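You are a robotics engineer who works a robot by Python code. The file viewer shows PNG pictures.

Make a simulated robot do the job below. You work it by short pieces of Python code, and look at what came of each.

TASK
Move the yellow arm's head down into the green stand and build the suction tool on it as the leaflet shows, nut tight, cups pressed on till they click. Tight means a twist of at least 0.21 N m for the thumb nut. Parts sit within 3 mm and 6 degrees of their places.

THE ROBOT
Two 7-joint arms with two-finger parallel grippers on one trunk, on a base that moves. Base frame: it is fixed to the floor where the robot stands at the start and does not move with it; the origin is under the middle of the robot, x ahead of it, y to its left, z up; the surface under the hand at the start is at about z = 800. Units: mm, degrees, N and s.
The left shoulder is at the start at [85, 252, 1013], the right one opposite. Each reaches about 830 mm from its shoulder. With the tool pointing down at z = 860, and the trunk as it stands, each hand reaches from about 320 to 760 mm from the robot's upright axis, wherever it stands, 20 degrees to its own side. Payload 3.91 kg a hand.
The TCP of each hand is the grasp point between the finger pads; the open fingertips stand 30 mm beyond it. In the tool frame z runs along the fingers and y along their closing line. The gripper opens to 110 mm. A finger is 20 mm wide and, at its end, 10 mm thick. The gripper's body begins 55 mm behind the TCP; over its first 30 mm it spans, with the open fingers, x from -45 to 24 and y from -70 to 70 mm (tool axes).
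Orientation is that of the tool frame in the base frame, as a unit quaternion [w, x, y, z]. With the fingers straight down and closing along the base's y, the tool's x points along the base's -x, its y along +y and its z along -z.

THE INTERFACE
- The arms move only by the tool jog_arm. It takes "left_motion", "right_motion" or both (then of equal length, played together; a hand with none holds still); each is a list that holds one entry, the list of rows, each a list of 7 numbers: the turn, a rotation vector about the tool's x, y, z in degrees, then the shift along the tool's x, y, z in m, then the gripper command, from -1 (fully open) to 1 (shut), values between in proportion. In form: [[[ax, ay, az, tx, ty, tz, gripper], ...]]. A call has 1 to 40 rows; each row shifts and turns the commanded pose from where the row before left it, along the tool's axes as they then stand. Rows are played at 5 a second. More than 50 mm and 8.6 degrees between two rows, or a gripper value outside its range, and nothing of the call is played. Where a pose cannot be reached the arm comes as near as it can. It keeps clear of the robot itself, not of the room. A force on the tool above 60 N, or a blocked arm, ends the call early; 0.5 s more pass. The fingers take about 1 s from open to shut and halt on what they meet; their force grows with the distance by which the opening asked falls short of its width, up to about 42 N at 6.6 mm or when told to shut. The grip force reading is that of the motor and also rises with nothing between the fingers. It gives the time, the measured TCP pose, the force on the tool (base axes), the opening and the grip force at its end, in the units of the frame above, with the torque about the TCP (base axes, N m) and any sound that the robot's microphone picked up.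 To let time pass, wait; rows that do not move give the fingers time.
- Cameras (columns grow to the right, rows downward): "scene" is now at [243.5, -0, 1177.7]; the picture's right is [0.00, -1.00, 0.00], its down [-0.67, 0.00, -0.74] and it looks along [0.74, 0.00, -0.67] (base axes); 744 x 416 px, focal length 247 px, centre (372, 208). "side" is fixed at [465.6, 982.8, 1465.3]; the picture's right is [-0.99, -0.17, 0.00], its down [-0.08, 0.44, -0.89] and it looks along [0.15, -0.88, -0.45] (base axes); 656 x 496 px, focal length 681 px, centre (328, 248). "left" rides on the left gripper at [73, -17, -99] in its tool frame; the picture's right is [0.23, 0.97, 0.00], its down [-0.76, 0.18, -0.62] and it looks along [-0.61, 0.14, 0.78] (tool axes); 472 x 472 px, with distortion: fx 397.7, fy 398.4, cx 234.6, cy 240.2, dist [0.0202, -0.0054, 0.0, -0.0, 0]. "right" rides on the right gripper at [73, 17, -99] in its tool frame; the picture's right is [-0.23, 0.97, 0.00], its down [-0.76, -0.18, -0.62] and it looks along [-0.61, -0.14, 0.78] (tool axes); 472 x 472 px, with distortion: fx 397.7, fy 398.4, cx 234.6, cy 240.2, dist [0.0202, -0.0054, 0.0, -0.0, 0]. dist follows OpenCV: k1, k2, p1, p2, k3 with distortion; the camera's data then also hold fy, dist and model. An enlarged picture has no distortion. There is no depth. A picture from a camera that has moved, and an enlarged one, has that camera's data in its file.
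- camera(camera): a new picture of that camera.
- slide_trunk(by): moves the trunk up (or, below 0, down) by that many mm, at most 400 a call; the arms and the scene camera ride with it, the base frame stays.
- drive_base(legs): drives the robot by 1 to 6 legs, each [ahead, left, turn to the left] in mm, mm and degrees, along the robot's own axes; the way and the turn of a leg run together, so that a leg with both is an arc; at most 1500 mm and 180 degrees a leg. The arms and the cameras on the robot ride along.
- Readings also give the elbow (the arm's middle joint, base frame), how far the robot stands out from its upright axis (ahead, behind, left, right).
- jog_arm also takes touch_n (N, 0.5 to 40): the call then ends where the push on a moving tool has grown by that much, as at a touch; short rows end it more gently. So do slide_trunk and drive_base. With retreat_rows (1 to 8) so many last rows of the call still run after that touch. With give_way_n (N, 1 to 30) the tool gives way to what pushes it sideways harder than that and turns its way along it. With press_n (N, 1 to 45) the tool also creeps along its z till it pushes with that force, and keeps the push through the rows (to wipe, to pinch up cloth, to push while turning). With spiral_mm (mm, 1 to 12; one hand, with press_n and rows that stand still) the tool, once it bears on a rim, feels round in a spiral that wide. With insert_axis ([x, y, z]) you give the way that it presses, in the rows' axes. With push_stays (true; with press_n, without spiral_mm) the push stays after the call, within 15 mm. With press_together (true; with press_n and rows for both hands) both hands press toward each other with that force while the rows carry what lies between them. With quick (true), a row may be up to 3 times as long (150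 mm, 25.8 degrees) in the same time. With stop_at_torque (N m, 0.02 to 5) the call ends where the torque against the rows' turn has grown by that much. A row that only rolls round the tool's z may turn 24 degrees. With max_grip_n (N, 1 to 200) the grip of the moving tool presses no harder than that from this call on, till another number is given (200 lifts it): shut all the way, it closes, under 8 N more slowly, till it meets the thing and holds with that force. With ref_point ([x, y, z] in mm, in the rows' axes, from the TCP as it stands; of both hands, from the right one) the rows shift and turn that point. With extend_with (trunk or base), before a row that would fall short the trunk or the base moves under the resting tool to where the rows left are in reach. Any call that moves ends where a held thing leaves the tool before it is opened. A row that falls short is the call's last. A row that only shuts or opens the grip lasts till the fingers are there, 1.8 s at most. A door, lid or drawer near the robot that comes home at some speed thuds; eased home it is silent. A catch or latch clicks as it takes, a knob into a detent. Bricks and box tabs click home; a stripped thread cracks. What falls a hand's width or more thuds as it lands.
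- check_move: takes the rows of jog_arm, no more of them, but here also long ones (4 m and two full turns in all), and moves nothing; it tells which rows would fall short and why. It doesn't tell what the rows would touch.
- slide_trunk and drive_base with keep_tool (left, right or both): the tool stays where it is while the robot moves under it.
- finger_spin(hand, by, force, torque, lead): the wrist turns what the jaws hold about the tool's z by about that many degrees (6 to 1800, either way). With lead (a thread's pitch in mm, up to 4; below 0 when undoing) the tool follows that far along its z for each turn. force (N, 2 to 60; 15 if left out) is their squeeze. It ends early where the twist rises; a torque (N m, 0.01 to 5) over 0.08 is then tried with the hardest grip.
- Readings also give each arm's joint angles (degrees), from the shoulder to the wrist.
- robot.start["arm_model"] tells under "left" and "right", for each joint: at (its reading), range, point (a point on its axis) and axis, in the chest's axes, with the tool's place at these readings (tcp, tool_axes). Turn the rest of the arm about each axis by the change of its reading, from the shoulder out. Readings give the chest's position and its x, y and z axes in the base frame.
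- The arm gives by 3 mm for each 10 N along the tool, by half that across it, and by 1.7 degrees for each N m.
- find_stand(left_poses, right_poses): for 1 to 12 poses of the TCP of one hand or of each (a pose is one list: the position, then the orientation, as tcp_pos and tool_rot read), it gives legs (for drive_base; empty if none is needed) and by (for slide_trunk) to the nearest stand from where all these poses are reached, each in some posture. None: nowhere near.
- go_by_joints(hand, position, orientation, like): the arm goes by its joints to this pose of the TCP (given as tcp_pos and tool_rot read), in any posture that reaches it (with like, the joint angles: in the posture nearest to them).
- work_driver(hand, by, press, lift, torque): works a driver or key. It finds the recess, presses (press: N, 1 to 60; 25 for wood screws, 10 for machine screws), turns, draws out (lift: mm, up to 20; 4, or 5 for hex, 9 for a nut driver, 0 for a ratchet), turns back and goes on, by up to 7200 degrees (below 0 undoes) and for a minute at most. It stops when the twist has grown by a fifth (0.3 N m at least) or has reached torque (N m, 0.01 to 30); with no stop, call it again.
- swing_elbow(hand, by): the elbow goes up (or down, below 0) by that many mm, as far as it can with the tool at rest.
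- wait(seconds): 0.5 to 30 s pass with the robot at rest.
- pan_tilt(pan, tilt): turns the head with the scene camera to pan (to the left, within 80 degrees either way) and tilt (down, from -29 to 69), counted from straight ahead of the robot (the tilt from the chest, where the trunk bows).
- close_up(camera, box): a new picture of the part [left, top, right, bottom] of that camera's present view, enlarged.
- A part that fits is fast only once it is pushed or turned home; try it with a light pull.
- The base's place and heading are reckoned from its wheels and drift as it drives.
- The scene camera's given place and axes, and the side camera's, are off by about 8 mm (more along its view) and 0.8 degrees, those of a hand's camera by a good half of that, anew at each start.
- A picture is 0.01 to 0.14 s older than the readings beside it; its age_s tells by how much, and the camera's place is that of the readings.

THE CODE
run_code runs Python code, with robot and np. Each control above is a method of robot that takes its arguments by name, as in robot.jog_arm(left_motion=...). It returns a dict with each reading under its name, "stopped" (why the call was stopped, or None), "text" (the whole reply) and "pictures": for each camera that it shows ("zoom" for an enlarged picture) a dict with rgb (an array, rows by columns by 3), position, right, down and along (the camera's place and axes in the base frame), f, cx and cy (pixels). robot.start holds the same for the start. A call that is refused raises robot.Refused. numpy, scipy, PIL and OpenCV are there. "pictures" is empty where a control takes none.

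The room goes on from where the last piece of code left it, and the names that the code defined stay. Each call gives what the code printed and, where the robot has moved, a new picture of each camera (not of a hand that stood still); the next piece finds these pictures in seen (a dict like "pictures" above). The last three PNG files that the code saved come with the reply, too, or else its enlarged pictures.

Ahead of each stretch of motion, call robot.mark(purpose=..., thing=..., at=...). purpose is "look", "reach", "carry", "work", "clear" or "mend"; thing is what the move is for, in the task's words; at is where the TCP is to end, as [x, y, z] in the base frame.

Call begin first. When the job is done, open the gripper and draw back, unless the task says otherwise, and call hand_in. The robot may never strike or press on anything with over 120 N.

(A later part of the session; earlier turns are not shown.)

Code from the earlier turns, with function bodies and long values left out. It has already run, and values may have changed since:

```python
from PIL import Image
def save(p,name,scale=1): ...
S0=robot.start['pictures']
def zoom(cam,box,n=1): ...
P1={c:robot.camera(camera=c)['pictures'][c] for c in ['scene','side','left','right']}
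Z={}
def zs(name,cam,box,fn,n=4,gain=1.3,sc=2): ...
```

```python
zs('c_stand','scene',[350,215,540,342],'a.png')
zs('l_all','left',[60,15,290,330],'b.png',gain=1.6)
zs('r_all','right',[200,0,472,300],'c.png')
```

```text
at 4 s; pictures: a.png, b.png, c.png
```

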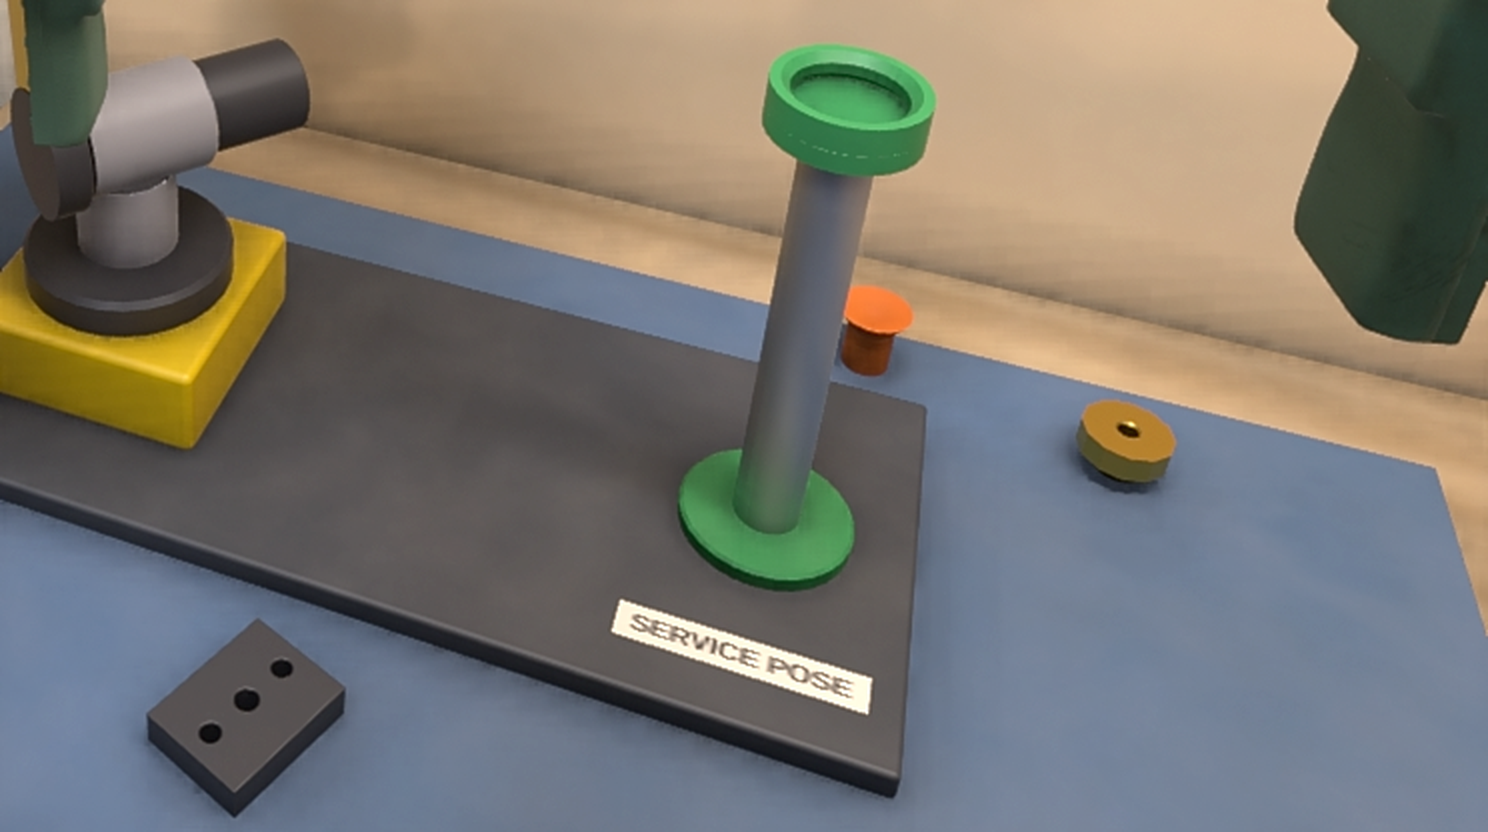

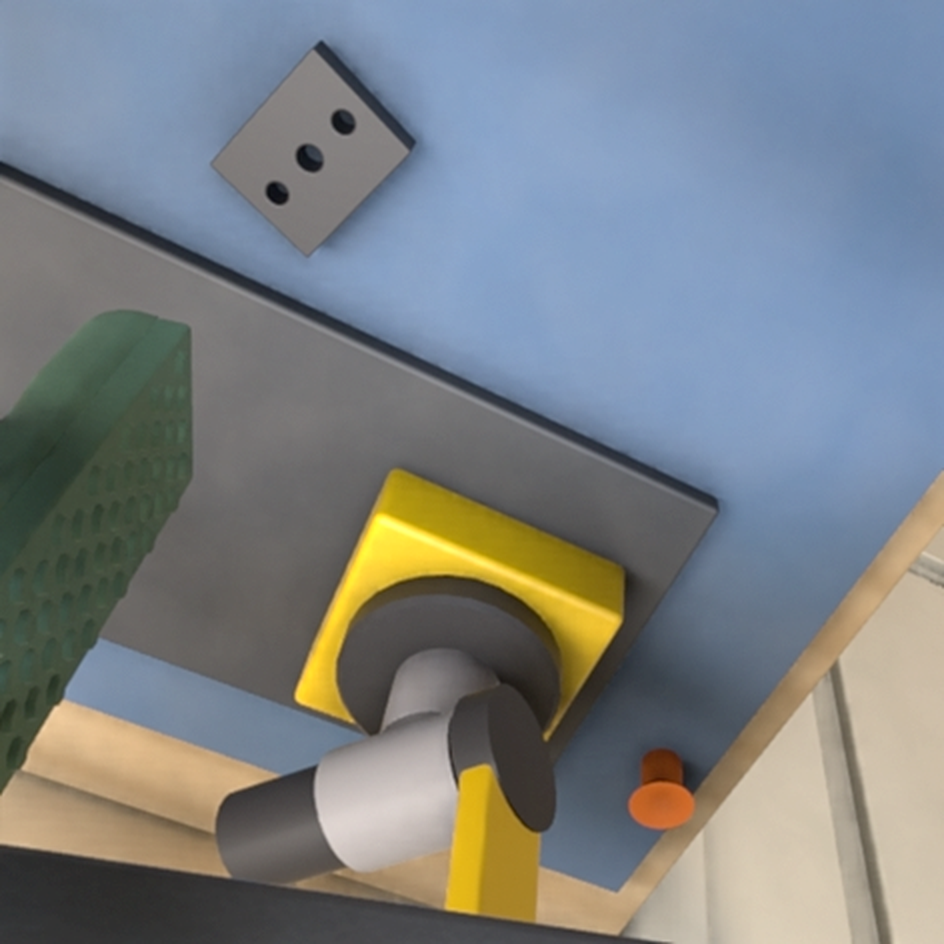

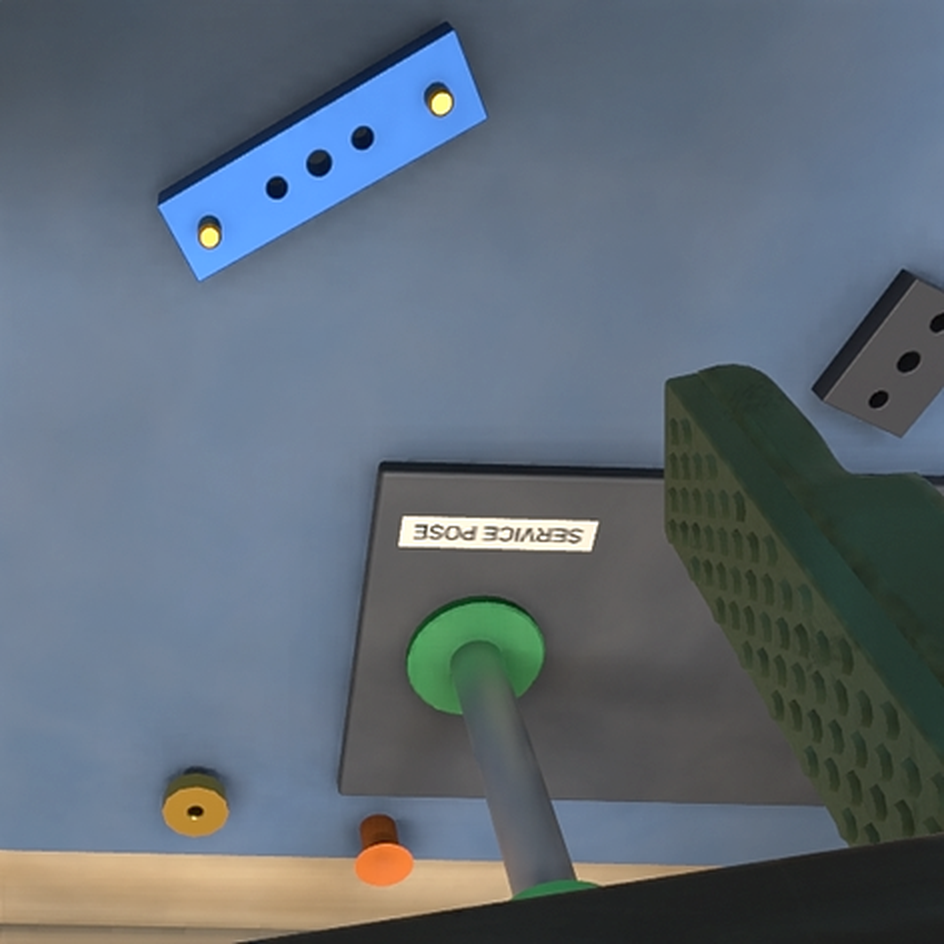

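```python
zs('s_parts','side',[335,255,470,360],'a.png')
zs('c_bar','scene',[430,365,550,416],'b.png')
zs('c_lf','scene',[225,170,360,245],'c.png',gain=1.8)
```

```text
at 4 s; pictures: a.png, b.png, c.png
```

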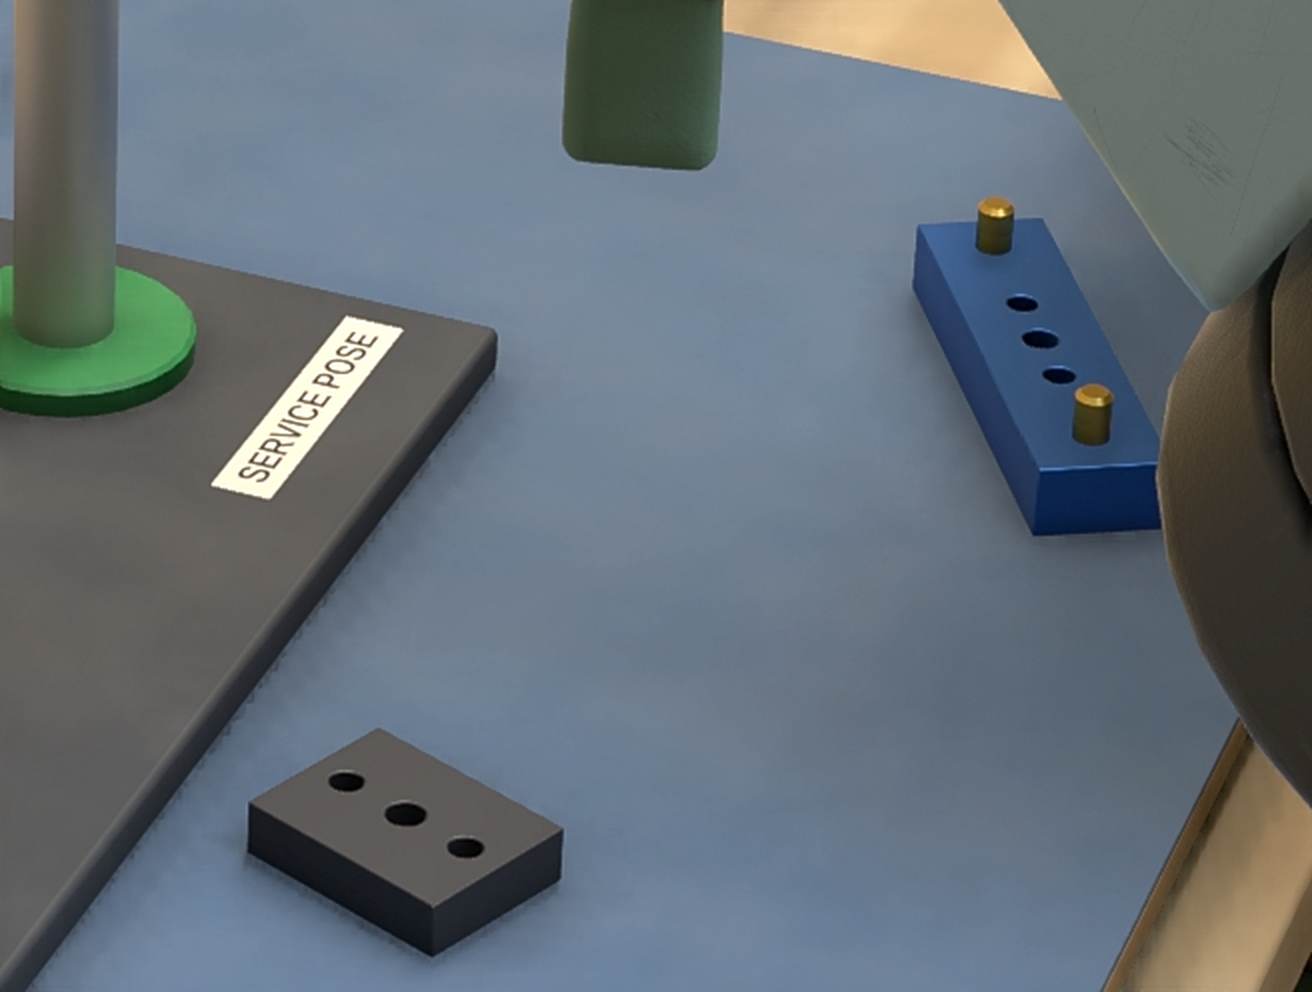

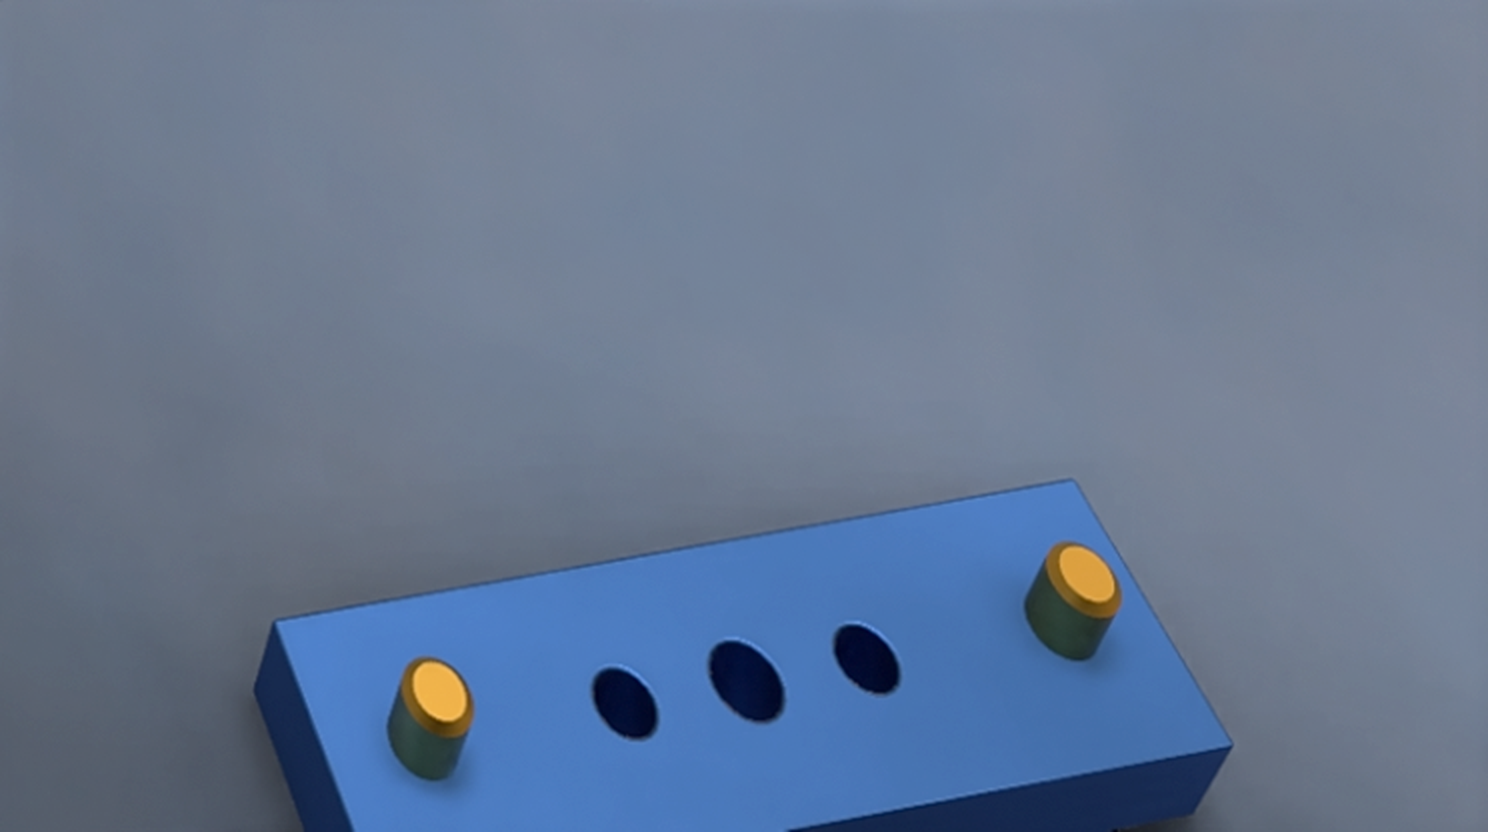

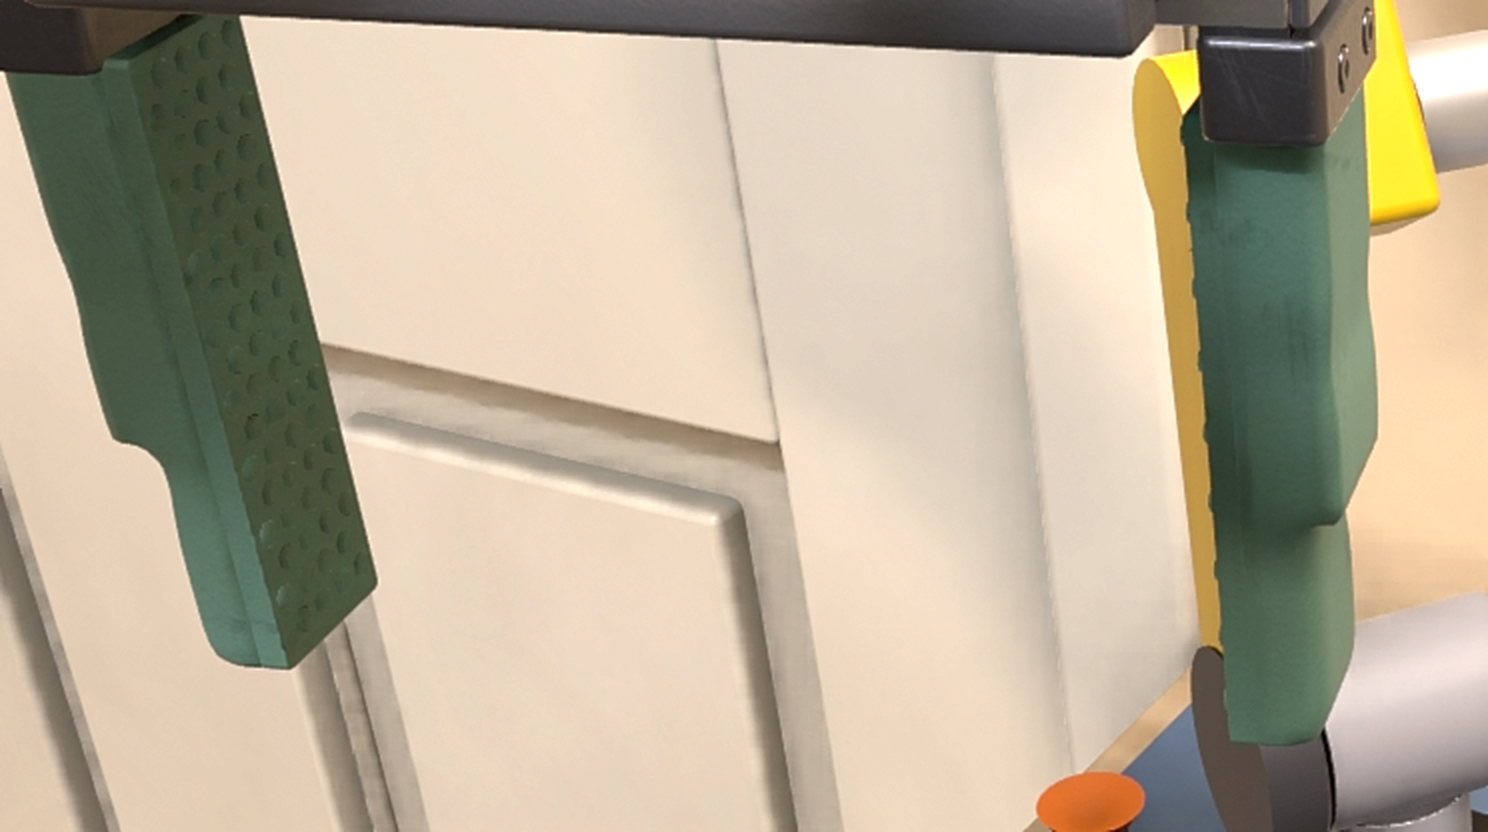

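```python
zs('c_rf','scene',[520,170,744,300],'a.png',gain=2.2)
zs('l_full','left',[0,0,472,472],'b.png',gain=2,sc=3)
zs('r_full','right',[0,0,472,472],'c.png',gain=2,sc=3)
for k in ['l_full','r_full']: print({a:b for a,b in Z[k].items() if a!='rgb'})
```

```text
{'position': array([ 422.6,  126.2, 1167.1]), 'right': array([-2.284e-01,  9.735e-01,  1.000e-04]), 'down': array([0.7609, 0.1785, 0.6238]), 'along': array([ 0.6074,  0.1425, -0.7815]), 'f': 400.2, 'cx': 234.5, 'cy': 240.0, 'age_s': 0.024, 'cam': 'left', 'sc': 3}
{'position': array([ 330.5, -135.2, 1220.6]), 'right': array([0.2306, 0.973 , 0.0025]), 'down': array([ 0.7611, -0.1819,  0.6226]), 'along': array([ 0.6063, -0.1417, -0.7826]), 'f': 400.2, 'cx': 234.5, 'cy': 240.0, 'age_s': 0.032, 'cam': 'right', 'sc': 3}
at 4 s; pictures: a.png, b.png, c.png
```

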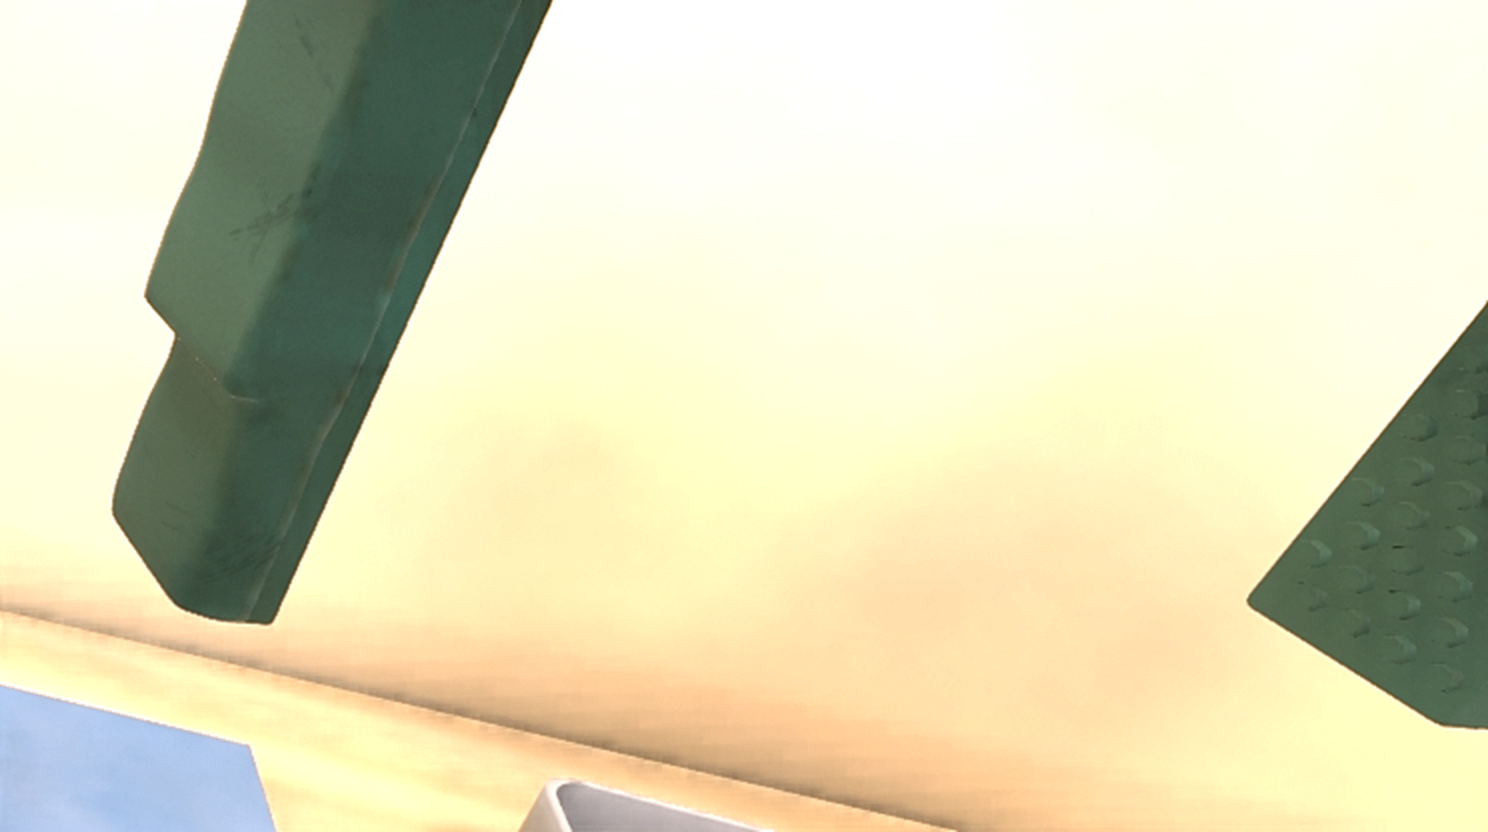

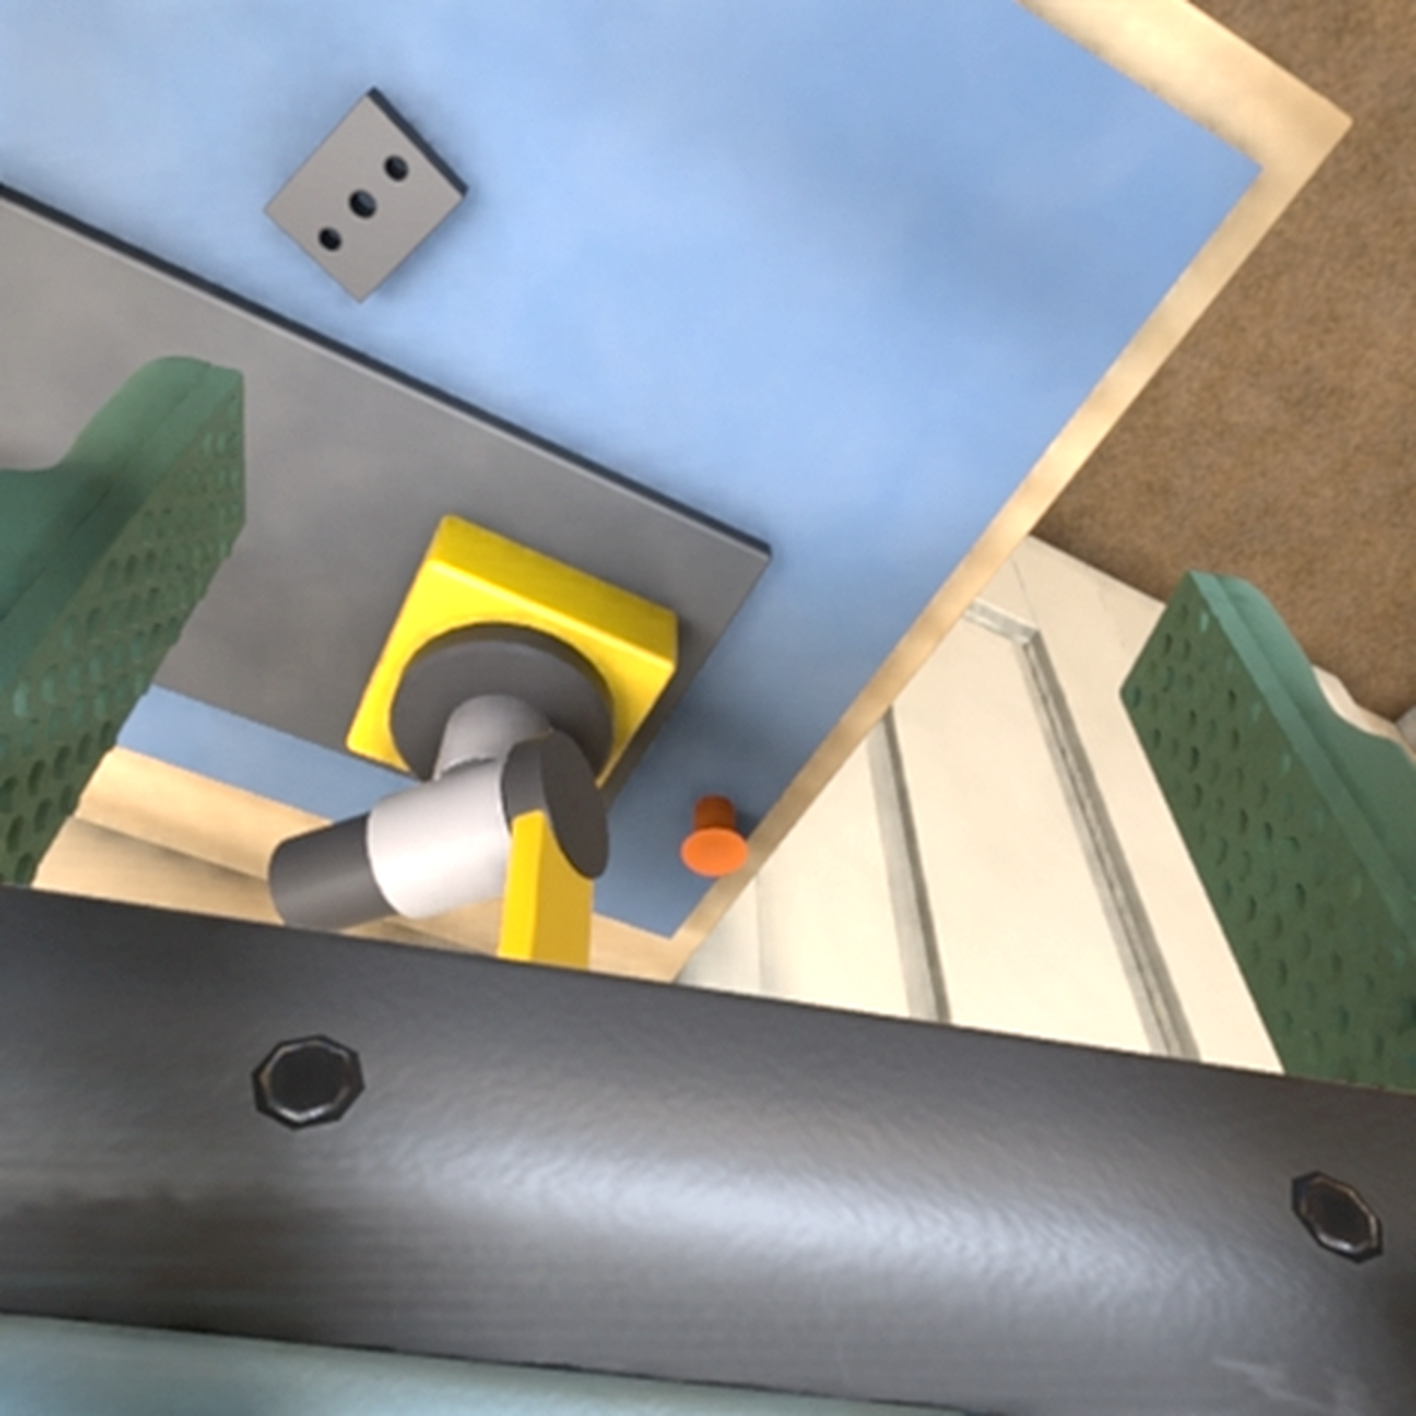

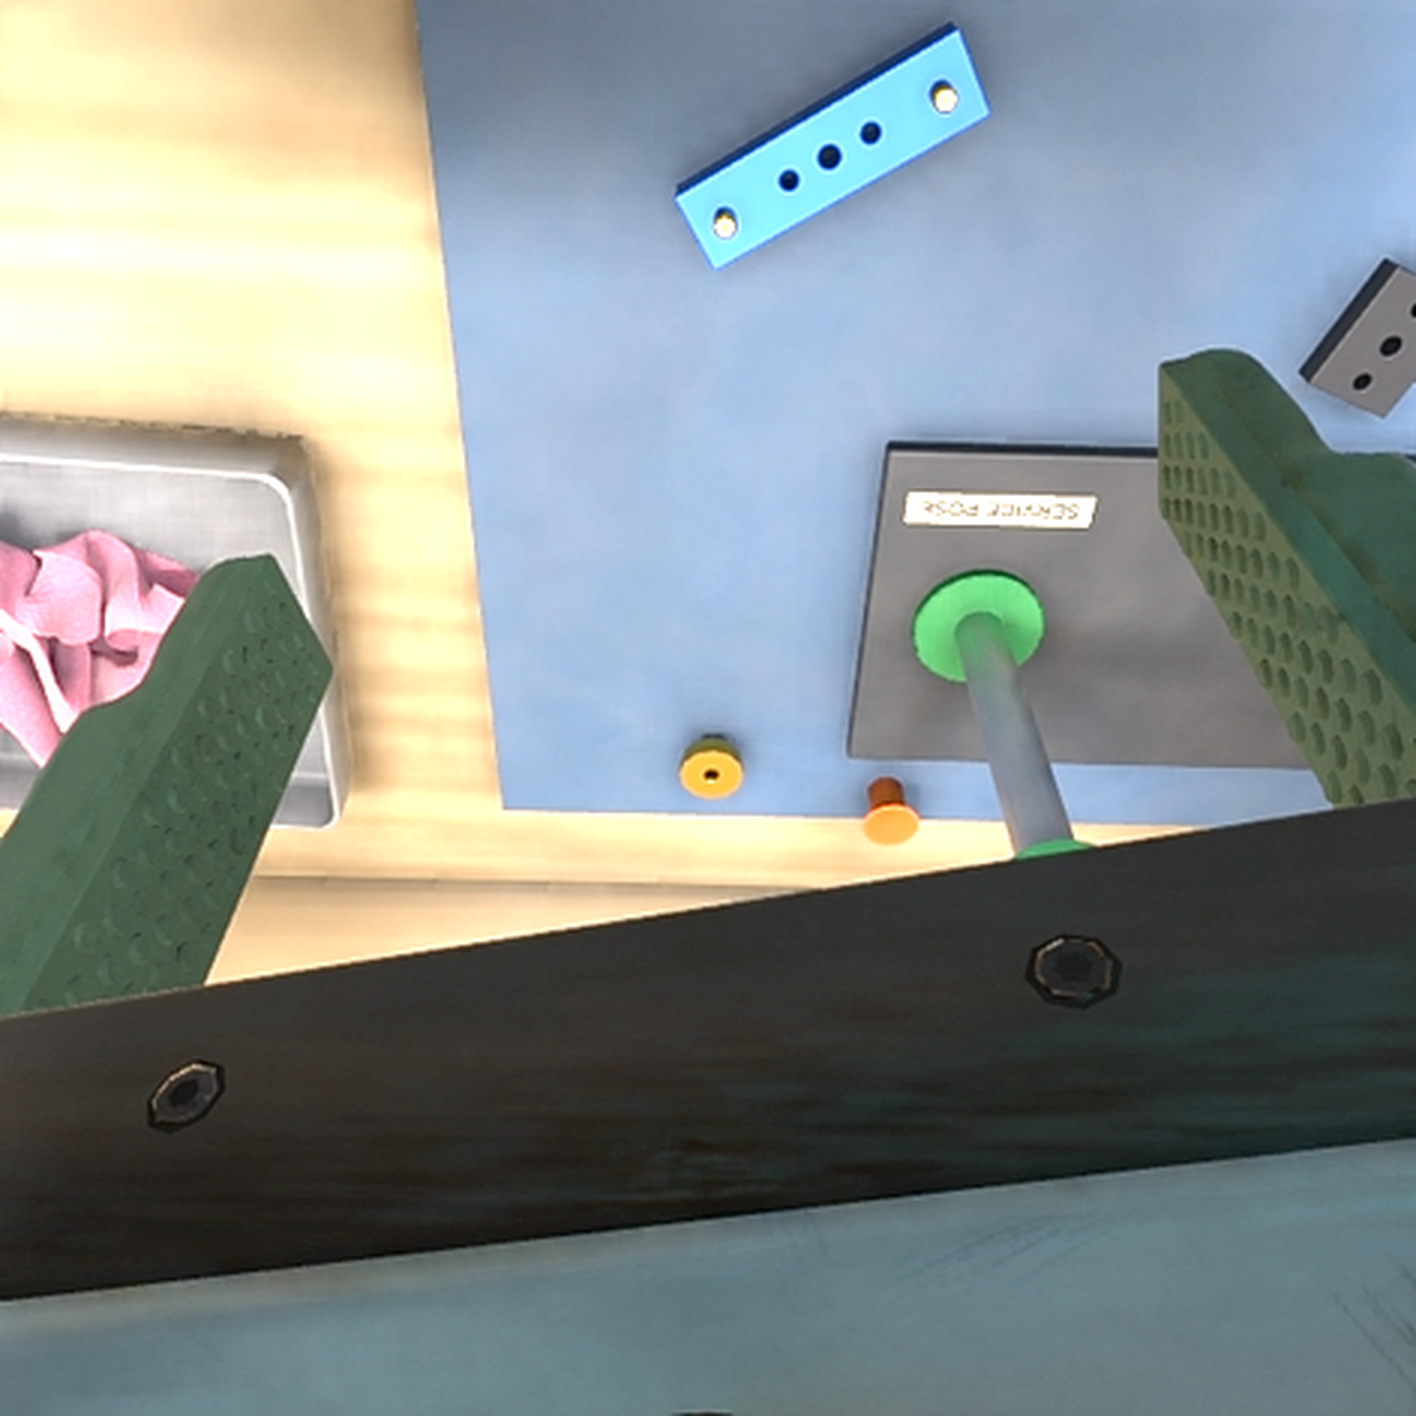

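```python
from scipy.spatial.transform import Rotation as Rot
from scipy.optimize import least_squares
np.set_printoptions(precision=2,suppress=True,linewidth=160)
def q2R(q): return Rot.from_quat([q[1],q[2],q[3],q[0]]).as_matrix()
def R2q(R):
    q=Rot.from_matrix(R).as_quat(); return [float(q[3]),float(q[0]),float(q[1]),float(q[2])]
ST=dict(robot.start)
def pose(h,st=None):
    st=st or ST
    return np.array(st[h+'_tcp_pos'],float),q2R(st[h+'_tool_rot'])
for k in Z: Z[k]['st']={a:b for a,b in ST.items() if a not in('pictures','arm_model')}
CAMS=['scene','side','left','right']
OFF={c:np.zeros(6) for c in CAMS}
def campose(z,off=None):
    o=(off or OFF)[z['cam']]
    if '_R' not in z:
        R=np.array([z['right'],z['down'],z['along']],float).T
        u,s,vt=np.linalg.svd(R); z['_R']=u@vt
    R=z['_R']
    return np.array(z['position'])+R@o[:3], R@Rot.from_rotvec(np.radians(o[3:])).as_matrix()
def proj(z,P,off=None,cp=None):
    if isinstance(z,str): z=Z[z]
    c,R=cp or campose(z,off); q=(np.asarray(P,float)-c)@R
    return np.stack([(z['f']*q[...,0]/q[...,2]+z['cx'])*z['sc'],(z['f']*q[...,1]/q[...,2]+z['cy'])*z['sc']],-1)
def ray(z,uv):
    if isinstance(z,str): z=Z[z]
    c,R=campose(z); d=R@np.array([(uv[0]/z['sc']-z['cx'])/z['f'],(uv[1]/z['sc']-z['cy'])/z['f'],1]); return c,d/np.linalg.norm(d)
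def onz(z,uv,h):
    c,d=ray(z,uv); return c+d*(h-c[2])/d[2]
def tri(obs):
    A=np.zeros((3,3));b=np.zeros(3)
    for z,uv in obs:
        c,d=ray(z,uv); M=np.eye(3)-np.outer(d,d); A+=M; b+=M@c
    return np.linalg.solve(A,b)
OBS={
'c_stand':dict(L1=(621,600),L2=(872,678),L3=(869,713),L4=(611,631),SA=(281.5,667.5),SM=(246.5,699),SB=(210,733),SC1=(258,619),SC2=(345,689),SC3=(234,794),SC4=(147,716),SC3b=(234,817),NUT=(1128.5,429),CUPR=(879,309),STAND=(851,87),MFR=(1437,468)),
's_parts':dict(L1=(211,487),L4=(270,499),L2=(347,316),L3=(404,328),SA=(346,781),SM=(405.5,813),SB=(465,847),SC1=(248,804),SC2=(379,728),SC3=(564,829),SC4=(433,907),SC3b=(561,878),BL=(1058.5,375),BM=(1040,338.5),BR=(1021.5,302.5),NL=(1094,392),NR=(996,204),BC1=(1038,469),BC2=(918,225),BC3=(1043,218),BC1b=(1032,535)),
'r_all':dict(L1=(592,552),L2=(398,546),L3=(402,516),L4=(599,521),SA=(878.5,399.5),SM=(908.5,361.5),SC1=(901,437),SC2=(823,401),SC3=(915,278),BL=(362.5,137.5),BM=(319,162.5),BR=(276.5,187.5),NL=(441,103),NR=(209.5,237),BC1=(487,118),BC2=(200,281),BC3=(158,207),NUT=(195.5,812),CUPR=(384,864)),
'l_all':dict(SA=(277,192.5),SM=(309.5,157.5),SB=(343.5,121.5),SC1=(307,256),SC2=(211,164),SC3=(314,49),SC4=(410,151),CUPL=(661,805),PNL=(717,510)),
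'c_bar':dict(BL=(625,702),BM=(746.5,680),BR=(867,657),NL=(439,690),NR=(1086,573),BC1=(274,621),BC2=(1074,479),BC3=(1233,744),BC1b=(254,692)),
's_elb':dict(NUT=(953.5,577.5),CUPR=(694,698),STAND=(1116,134),MFR=(979,420)),
's_base':dict(CUPL=(154,824),PNL=(828,930)),
'c_base':dict(CUPL=(395.5,296),PNL=(279,679)),
's_head':dict(STUD0=(792,180),PINA0=(593,184),PINB0=(724,374)),
'c_head':dict(STUD0=(652,138),PINA0=(596,110),PINB0=(639,289)),
'r_full':dict(MFR=(503,808)),
}
# fingertips: (view, hand, sign x, sign y, uv)
FOBS=[('c_lf','left',1,1,(290,669)),('c_lf','left',-1,1,(378,585)),('c_lf','left',1,-1,(1229,742)),
('l_full','left',1,1,(1188,571)),('l_full','left',-1,1,(1119,693)),('l_full','left',1,-1,(243,372)),('l_full','left',-1,-1,(246,523)),
('c_rf','right',1,1,(273,624)),('c_rf','right',-1,-1,(1246,602)),('c_rf','right',1,-1,(1442,726)),
('r_full','right',1,1,(1158,364)),('r_full','right',-1,1,(1159,512)),('r_full','right',1,-1,(273,554)),('r_full','right',-1,-1,(334,668))]
LEVEL=[['L1','L2','L3','L4'],['SA','SM','SB','SC1','SC2','SC3','SC4'],['BL','BM','BR','BC1','BC2','BC3'],['NL','NR'],['CUPL','CUPR'],['SC3b','BC1b','MFR']]
LM={}
def BA(verbose=True):
    global OFF,LM,FP
    names=sorted({n for v in OBS.values() for n in v})
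    names=[n for n in names if sum(n in v for v in OBS.values())>1]
    X0=np.array([tri([(k,v[n]) for k,v in OBS.items() if n in v]) for n in names]); ix={n:i for i,n in enumerate(names)}
    def unpack(x): return {c:x[6*i:6*i+6] for i,c in enumerate(CAMS)},x[24:27],x[27:].reshape(-1,3)
    def res(x,lab=None):
        off,fp,X=unpack(x); r=[]
        for c in CAMS:
            s=1 if c in('scene','side') else .55
            r+=list(off[c]/(s*np.array([5,5,8,.5,.5,.5])))
        r+=list((fp-np.array([10,0,30]))/np.array([1,.7,.7]))
        for k,v in OBS.items():
            ns=[n for n in v if n in ix]
            if not ns: continue
            e=proj(k,X[[ix[n] for n in ns]],off)-np.array([v[n] for n in ns]); r+=list(e.ravel()/1.2)
            if lab is not None: lab+=[(k,n,ee) for n,ee in zip(ns,e)]
        for k,h,sx,sy,uv in FOBS:
            st=Z[k]['st']; p,R=pose(h,st)
            e=proj(k,p+R@np.array([sx*fp[0],sy*(st[h+'_opening']/2+fp[1]),fp[2]]),off)-uv; r+=list(e/3)
            if lab is not None: lab.append((k,(h,sx,sy),e))
        for g in LEVEL:
            zz=np.array([X[ix[n],2] for n in g if n in ix]); r+=list((zz-zz.mean())/.15)
        return np.array(r)
    s=least_squares(res,np.r_[np.concatenate([OFF[c] for c in CAMS]),10,0,30,X0.ravel()])
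    OFF,FP,X=unpack(s.x); LM={n:X[i] for n,i in ix.items()}
    sd=np.sqrt(np.diag(np.linalg.inv(s.jac.T@s.jac))); so,_,sX=unpack(sd)
    lab=[];res(s.x,lab)
    print('cost',s.cost,'n',len(s.fun)-len(s.x),'FP',FP)
    for c in CAMS: print(c,OFF[c],so[c])
    for l in lab:
        if np.abs(l[2]).max()>2.5: print(l)
    if verbose:
        for n in names: print(n,LM[n],sX[ix[n]])
BA()
```

```text
cost 45.56984104967672 n 140 FP [ 9.57  0.77 29.97]
scene [  0.91  -3.17 -10.66   0.12   0.4    0.18] [0.5  0.73 0.39 0.09 0.07 0.05]
side [ 7.06  6.93 -5.36 -0.12  0.01 -0.02] [2.2  1.13 2.68 0.04 0.09 0.09]
left [-2.02 -1.38  5.62 -0.08 -0.17  0.07] [0.4  0.58 0.72 0.13 0.11 0.09]
right [-1.02  1.71 -4.05 -0.33 -0.34 -0.21] [0.33 0.55 0.68 0.1  0.08 0.07]
('c_stand', 'CUPR', array([-0.81,  3.01]))
('r_all', 'CUPR', array([-1.08, -2.71]))
('r_full', ('right', -1, 1), array([-0.23, -4.41]))
BC1 [431.69 -72.9  825.08] [0.59 0.29 1.16]
BC1b [431.55 -72.89 810.35] [0.59 0.3  1.21]
BC2 [ 457.8  -164.62  825.1 ] [0.67 0.46 1.17]
BC3 [ 433.21 -171.67  825.13] [0.63 0.48 1.17]
BL [ 428.73 -108.86  825.14] [0.59 0.35 1.17]
BM [ 432.54 -122.33  825.14] [0.61 0.37 1.17]
BR [ 436.47 -135.85  825.16] [0.62 0.4  1.17]
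CUPL [743.18 201.98 834.6 ] [1.33 0.71 1.26]
CUPR [ 709.93 -142.67  834.84] [1.25 0.58 1.26]
L1 [586.17 -47.89 820.45] [0.93 0.35 1.22]
L2 [ 568.16 -115.97  820.52] [0.9  0.43 1.21]
L3 [ 556.5  -113.01  820.54] [0.87 0.42 1.21]
L4 [574.5  -44.79 820.54] [0.9  0.34 1.21]
MFR [ 684.73 -320.02  810.33] [1.29 0.97 1.23]
NL [422.53 -86.76 834.99] [0.57 0.31 1.15]
NR [ 442.81 -157.92  834.98] [0.63 0.45 1.15]
NUT [ 671.98 -215.72  826.48] [1.19 0.71 1.27]
PINA0 [ 721.78  146.76 1182.53] [1.46 0.52 0.83]
PINB0 [ 710.19  138.7  1158.33] [1.41 0.49 0.83]
PNL [620.33 191.9  819.02] [1.02 0.61 1.26]
SA [549.33  47.3  821.06] [0.83 0.31 1.22]
SB [526.66  63.84 821.04] [0.78 0.33 1.22]
SC1 [565.33  56.36 820.85] [0.87 0.32 1.22]
SC2 [545.49  29.39 820.96] [0.82 0.3  1.22]
SC3 [510.37  55.02 820.9 ] [0.74 0.3  1.22]
SC3b [510.51  55.07 810.49] [0.75 0.36 1.22]
SC4 [530.15  81.93 820.89] [0.78 0.35 1.22]
SM [537.96  55.52 821.1 ] [0.8  0.31 1.22]
STAND [621.44 -93.83 980.07] [1.04 0.45 0.97]
STUD0 [ 702.65  133.26 1179.87] [1.41 0.47 0.82]
at 4 s; pictures: none, as the robot has not moved
```

```python
ez=np.array([0,0,1.])
def unit(v): v=np.asarray(v,float); return v/np.linalg.norm(v)
def circ(c,n,r,N=180):
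    n=unit(n); a=unit(np.cross(n,[1,.3,.2])); b=np.cross(n,a); t=np.linspace(0,2*np.pi,N+1)[:,None]
    return np.asarray(c)+r*(np.cos(t)*a+np.sin(t)*b)
def pdist(poly,pts):
    pts=np.asarray(pts,float); A=poly[:-1];D=poly[1:]-A; out=[]
    for p in pts:
        t=np.clip(((p-A)*D).sum(1)/(D*D).sum(1),0,1); E=p-(A+t[:,None]*D); d=np.linalg.norm(E,axis=1); i=d.argmin()
        out.append(d[i]*np.sign(D[i,0]*E[i,1]-D[i,1]*E[i,0]))
    return np.array(out)
M0=dict(bx=672,by=100,zt=865,rt=38,rc=18,zs=905,yaw=35,a1=88,a2=62,L1=140,L2=140,vs=40,rs=24,ve=36,re=18,vm=-65,rm=17,vem=-45,rem=12,hf=20,rf=22,hs=54,hp=38,hb=-16,rh=20,hplug=-30,rpl=11.5)
def frames(m):
    y,a1,a2=np.radians([m['yaw'],m['a1'],m['a2']]); u=np.array([np.cos(y),np.sin(y),0]); v=np.cross(ez,u)
    S=np.array([m['bx'],m['by'],m['zs']]); d1=u*np.cos(a1)+ez*np.sin(a1); d2=u*np.cos(a2)+ez*np.sin(a2); n2=-u*np.sin(a2)+ez*np.cos(a2)
    E=S+m['L1']*d1; H=E+m['L2']*d2
    return dict(u=u,v=v,S=S,E=E,H=H,d1=d1,d2=d2,n2=n2,n1=-u*np.sin(a1)+ez*np.cos(a1))
def circles(m):
    F=frames(m); v=F['v']
    return dict(tur=([m['bx'],m['by'],m['zt']],ez,m['rt']),col=([m['bx'],m['by'],m['zt']],ez,m['rc']),sh=(F['S']+v*m['vs'],v,m['rs']),el=(F['E']+v*m['ve'],v,m['re']),mot=(F['S']+v*m['vm'],v,m['rm']),emot=(F['E']+v*m['vem'],v,m['rem']),fl=(F['H']+F['n2']*m['hf'],F['n2'],m['rf']),hb=(F['H']+F['n2']*m['hb'],F['n2'],m['rh']),plug=(F['H']+F['n2']*m['hplug'],F['n2'],m['rpl']))
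CO=[('col','s_base',[(520,462),(560,493),(610,502),(660,492),(696,462)]),('col','c_base',[(584,385),(610,413),(660,424),(705,411),(731,378)]),('col','l_all',[(440,648),(405,663),(475,660)]),
('tur','s_base',[(610,554),(500,536),(720,533),(431,470),(789,465)]),('tur','c_base',[(650,474),(560,453),(760,448),(511,392)]),
('sh','s_base',[(554,355),(776,312),(695,229),(640,441),(580,286),(745,388),(575,412),(750,250)]),('sh','c_base',[(497,158),(485,190),(545,355),(555,320),(503,285),(546,255)]),('sh','l_all',[(500,684),(543,832),(555,795),(488,725),(530,712)]),
('el','s_elb',[(419,480),(640,450),(550,358),(515,578),(460,393),(450,553),(610,382)]),('el','c_elb',[(572,390),(553,435),(560,500),(592,420)]),
('mot','c_base',[(882,87),(910,118),(925,175),(918,210)]),('mot','l_all',[(226,796),(216,830),(231,875)]),('mot','s_base',[(410,122),(440,62),(500,37)]),
('emot','c_elb',[(965,352),(992,380),(1003,430),(993,472)]),
('fl','c_head',[(445,225),(480,140),(550,117),(700,205),(723,285),(680,380),(610,397),(520,367),(470,310)]),('fl','s_head',[(401,218),(650,540),(530,360)]),
('hb','s_head',[(146,431),(380,729),(270,565)]),('plug','s_head',[(108,570),(231,729)])]
keys=list(M0)
def resM(x):
    m=dict(zip(keys,x)); C=circles(m); F=frames(m); r=[]
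    for n,k,pts in CO: r+=list(pdist(proj(k,circ(*C[n])),pts)/1.5)
    r+=list((F['H']+F['n2']*m['hs']-LM['STUD0'])/.2)
    r+=list((F['H']+F['n2']*m['hp']+14*F['d2']-LM['PINA0'])/.2)
    r+=list((F['H']+F['n2']*m['hp']-14*F['d2']-LM['PINB0'])/.2)
    r+=list((x-np.array([M0[k] for k in keys]))/30)
    return np.array(r)
s=least_squares(resM,[M0[k] for k in keys],loss='soft_l1'); M=dict(zip(keys,s.x)); print(s.cost,{k:round(v,1) for k,v in M.items()})
print(np.sqrt(np.diag(np.linalg.inv(s.jac.T@s.jac))))
print(s.fun)
print(frames(M))
d=LM['STAND'][:2]-[M['bx'],M['by']]; print(np.linalg.norm(d),np.degrees(np.arctan2(d[1],d[0])))
d=LM['L2']-LM['L1'];print(np.degrees(np.arctan2(d[1],d[0])))
# wall foot
for k,uv in [('s_base',(0,395)),('s_base',(440,0)),('c_base',(1488,345)),('c_base',(930,220)),('r_full',(300,878))]:
    p=onz(k,uv,802); print(p,(p[:2]-[M['bx'],M['by']])@[.967,-.256])
# stand rim
for k,uvs in [('s_elb',[(996,135),(1238,135),(1013,135),(1219,135)]),('c_stand',[(767,80),(936,97)])]:
    print([np.linalg.norm(onz(k,uv,980)-LM['STAND']) for uv in uvs])
```

```text
26.901456546981336 {'bx': np.float64(677.5), 'by': np.float64(115.7), 'zt': np.float64(866.4), 'rt': np.float64(34.2), 'rc': np.float64(16.9), 'zs': np.float64(910.5), 'yaw': np.float64(35.1), 'a1': np.float64(85.1), 'a2': np.float64(59.8), 'L1': np.float64(120.0), 'L2': np.float64(139.8), 'vs': np.float64(31.1), 'rs': np.float64(22.0), 've': np.float64(31.3), 're': np.float64(16.7), 'vm': np.float64(-60.8), 'rm': np.float64(15.6), 'vem': np.float64(-43.5), 'rem': np.float64(11.4), 'hf': np.float64(20.1), 'rf': np.float64(22.6), 'hs': np.float64(57.8), 'hp': np.float64(39.0), 'hb': np.float64(-16.3), 'rh': np.float64(26.4), 'hplug': np.float64(-29.9), 'rpl': np.float64(11.2)}
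[0.13 0.12 0.26 0.26 0.23 0.16 0.14 0.09 0.22 0.23 0.24 0.21 0.11 0.2  0.13 0.43 0.32 0.31 0.29 0.57 0.09 0.6  0.58 0.59 2.47 0.59 0.98]
[ 0.79 -0.91  0.7   1.07  1.18  0.92 -1.41 -0.35 -0.78 -0.71  0.38 -1.53 -1.22  0.41 -0.37  2.85 -0.46  2.53 -0.93 -2.21  1.35 -1.04  0.01  0.4   0.15  0.83
  0.6   0.46 -1.2   0.04  0.09 -0.86  0.09 -0.75 -1.01 -0.21 -0.29 -0.15 -0.   -1.07 -0.65 -0.33  0.6  -0.31  2.29  0.7  -0.87 -1.18  0.9  -0.79  0.06 -0.36
 -0.21  0.58  0.51 -0.23 -0.23 -0.94 -0.71  1.05 -0.02 -0.04  0.27  0.19  0.06 -0.5  -0.97  2.52  0.35 -0.82 -0.53  2.86  0.31  0.02 -2.   -0.01  0.16 -0.03
 -0.66  0.64 -0.01  0.    0.   -0.08  0.44  0.3  -0.14  0.07 -0.1   0.1  -0.16 -0.03  0.18  0.52  0.05 -0.13 -0.04  0.18  0.   -0.1  -0.07 -0.67 -0.01 -0.3
 -0.07 -0.16 -0.04  0.14 -0.05  0.05 -0.02  0.    0.02  0.13  0.03 -0.01  0.21  0.   -0.01]
{'u': array([0.82, 0.57, 0.  ]), 'v': array([-0.57,  0.82,  0.  ]), 'S': array([677.47, 115.67, 910.45]), 'E': array([ 685.93,  121.61, 1030.05]), 'H': array([ 743.53,  162.07, 1150.79]), 'd1': array([0.07, 0.05, 1.  ]), 'd2': array([0.41, 0.29, 0.86]), 'n2': array([-0.71, -0.5 ,  0.5 ]), 'n1': array([-0.82, -0.57,  0.09])}
216.86681661465835 -104.97405677079125
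-104.81597185842148
[835.66  22.13 802.  ] 176.91492726357845
[ 786.69 -165.04  802.  ] 177.4778638691393
[803.88 -91.8  802.  ] 175.35538849600934
[845.16  69.52 802.  ] 173.97038845707715
[ 713.3  -439.51  802.  ] 176.7777741174226
[np.float64(20.90729402957024), np.float64(21.14834325239431), np.float64(17.953115807753168), np.float64(17.84642931933541)]
[np.float64(21.60367787413978), np.float64(20.982586841964565)]
at 4 s; pictures: none, as the robot has not moved
```

```python
def reg(name,p,cam):
    z=dict(p); z['cam']=cam; z['sc']=1; Z[name]=z
reg('c0',S0['scene'],'scene'); reg('s0',S0['side'],'side')
nb=np.array([np.cos(np.radians(-14.9)),np.sin(np.radians(-14.9)),0])
for k,uv,h in [('l_full',(1352,122),806),('l_full',(1262,170),810),('c0',(187,288),806),('c0',(540,385),806),('c0',(295,388),0)]:
    p=onz(k,uv,h); print(p,p@nb)
def Rtool(zd,yd):
    z=unit(zd); y=unit(np.asarray(yd)-z*(z@np.asarray(yd))); return np.array([np.cross(y,z),y,z]).T
def P7(p,R): return [float(a) for a in p]+R2q(R)
Rd=Rtool([0,0,-1],[0,1,0])
def grip_pose(yaw,a1,a2,s=75,n=12,tilt=0,sg=1):
    m=dict(M,yaw=yaw,a1=a1,a2=a2); F=frames(m); t=np.radians(tilt)
    zd=-(F['n2']*np.cos(t)+F['d2']*np.sin(t))
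    return F['E']+s*F['d2']-zd*n,Rtool(zd,sg*F['v'])
ps=[P7(*grip_pose(*a)) for a in [(35,85,60),(-35,85,60),(-105,85,60),(-105,50,25),(-105,50,0)]]
print(robot.find_stand(left_poses=ps)['text'])
print(robot.find_stand(left_poses=[P7([743,202,850],Rd)])['text'])
print(robot.find_stand(right_poses=[P7([710,-143,850],Rd)])['text'])
print(robot.find_stand(right_poses=[P7([621,-94,1110],Rd)])['text'])
print(robot.find_stand(left_poses=[P7([631,-58,1110],Rd)])['text'])
zs('tmp','side',[400,300,656,496],'a.png',gain=2)
```

```text
[460.75 312.97 806.  ] 364.7829611490326
[476.77 293.5  810.  ] 385.26750834664784
[458.22 308.86 806.  ] 363.39579532760365
[ 318.45 -218.21  806.  ] 363.8510958426715
[485.8  299.53   0.  ] 392.4507247619354
legs: [[75.0, 0.0, 0.0], [0.0, 0.0, -15.0]]
by: 100.0
legs: [[75.0, 0.0, 0.0], [0.0, 0.0, -15.0]]
by: -100.0
legs: [[75.0, 0.0, 0.0], [0.0, 0.0, 15.0]]
by: 0.0
legs: [[75.0, 0.0, 0.0], [0.0, 0.0, 15.0]]
by: 0.0
legs: [[75.0, 0.0, 0.0], [0.0, 0.0, -30.0]]
by: 0.0
at 4 s; pictures: scene, side, a.png
```

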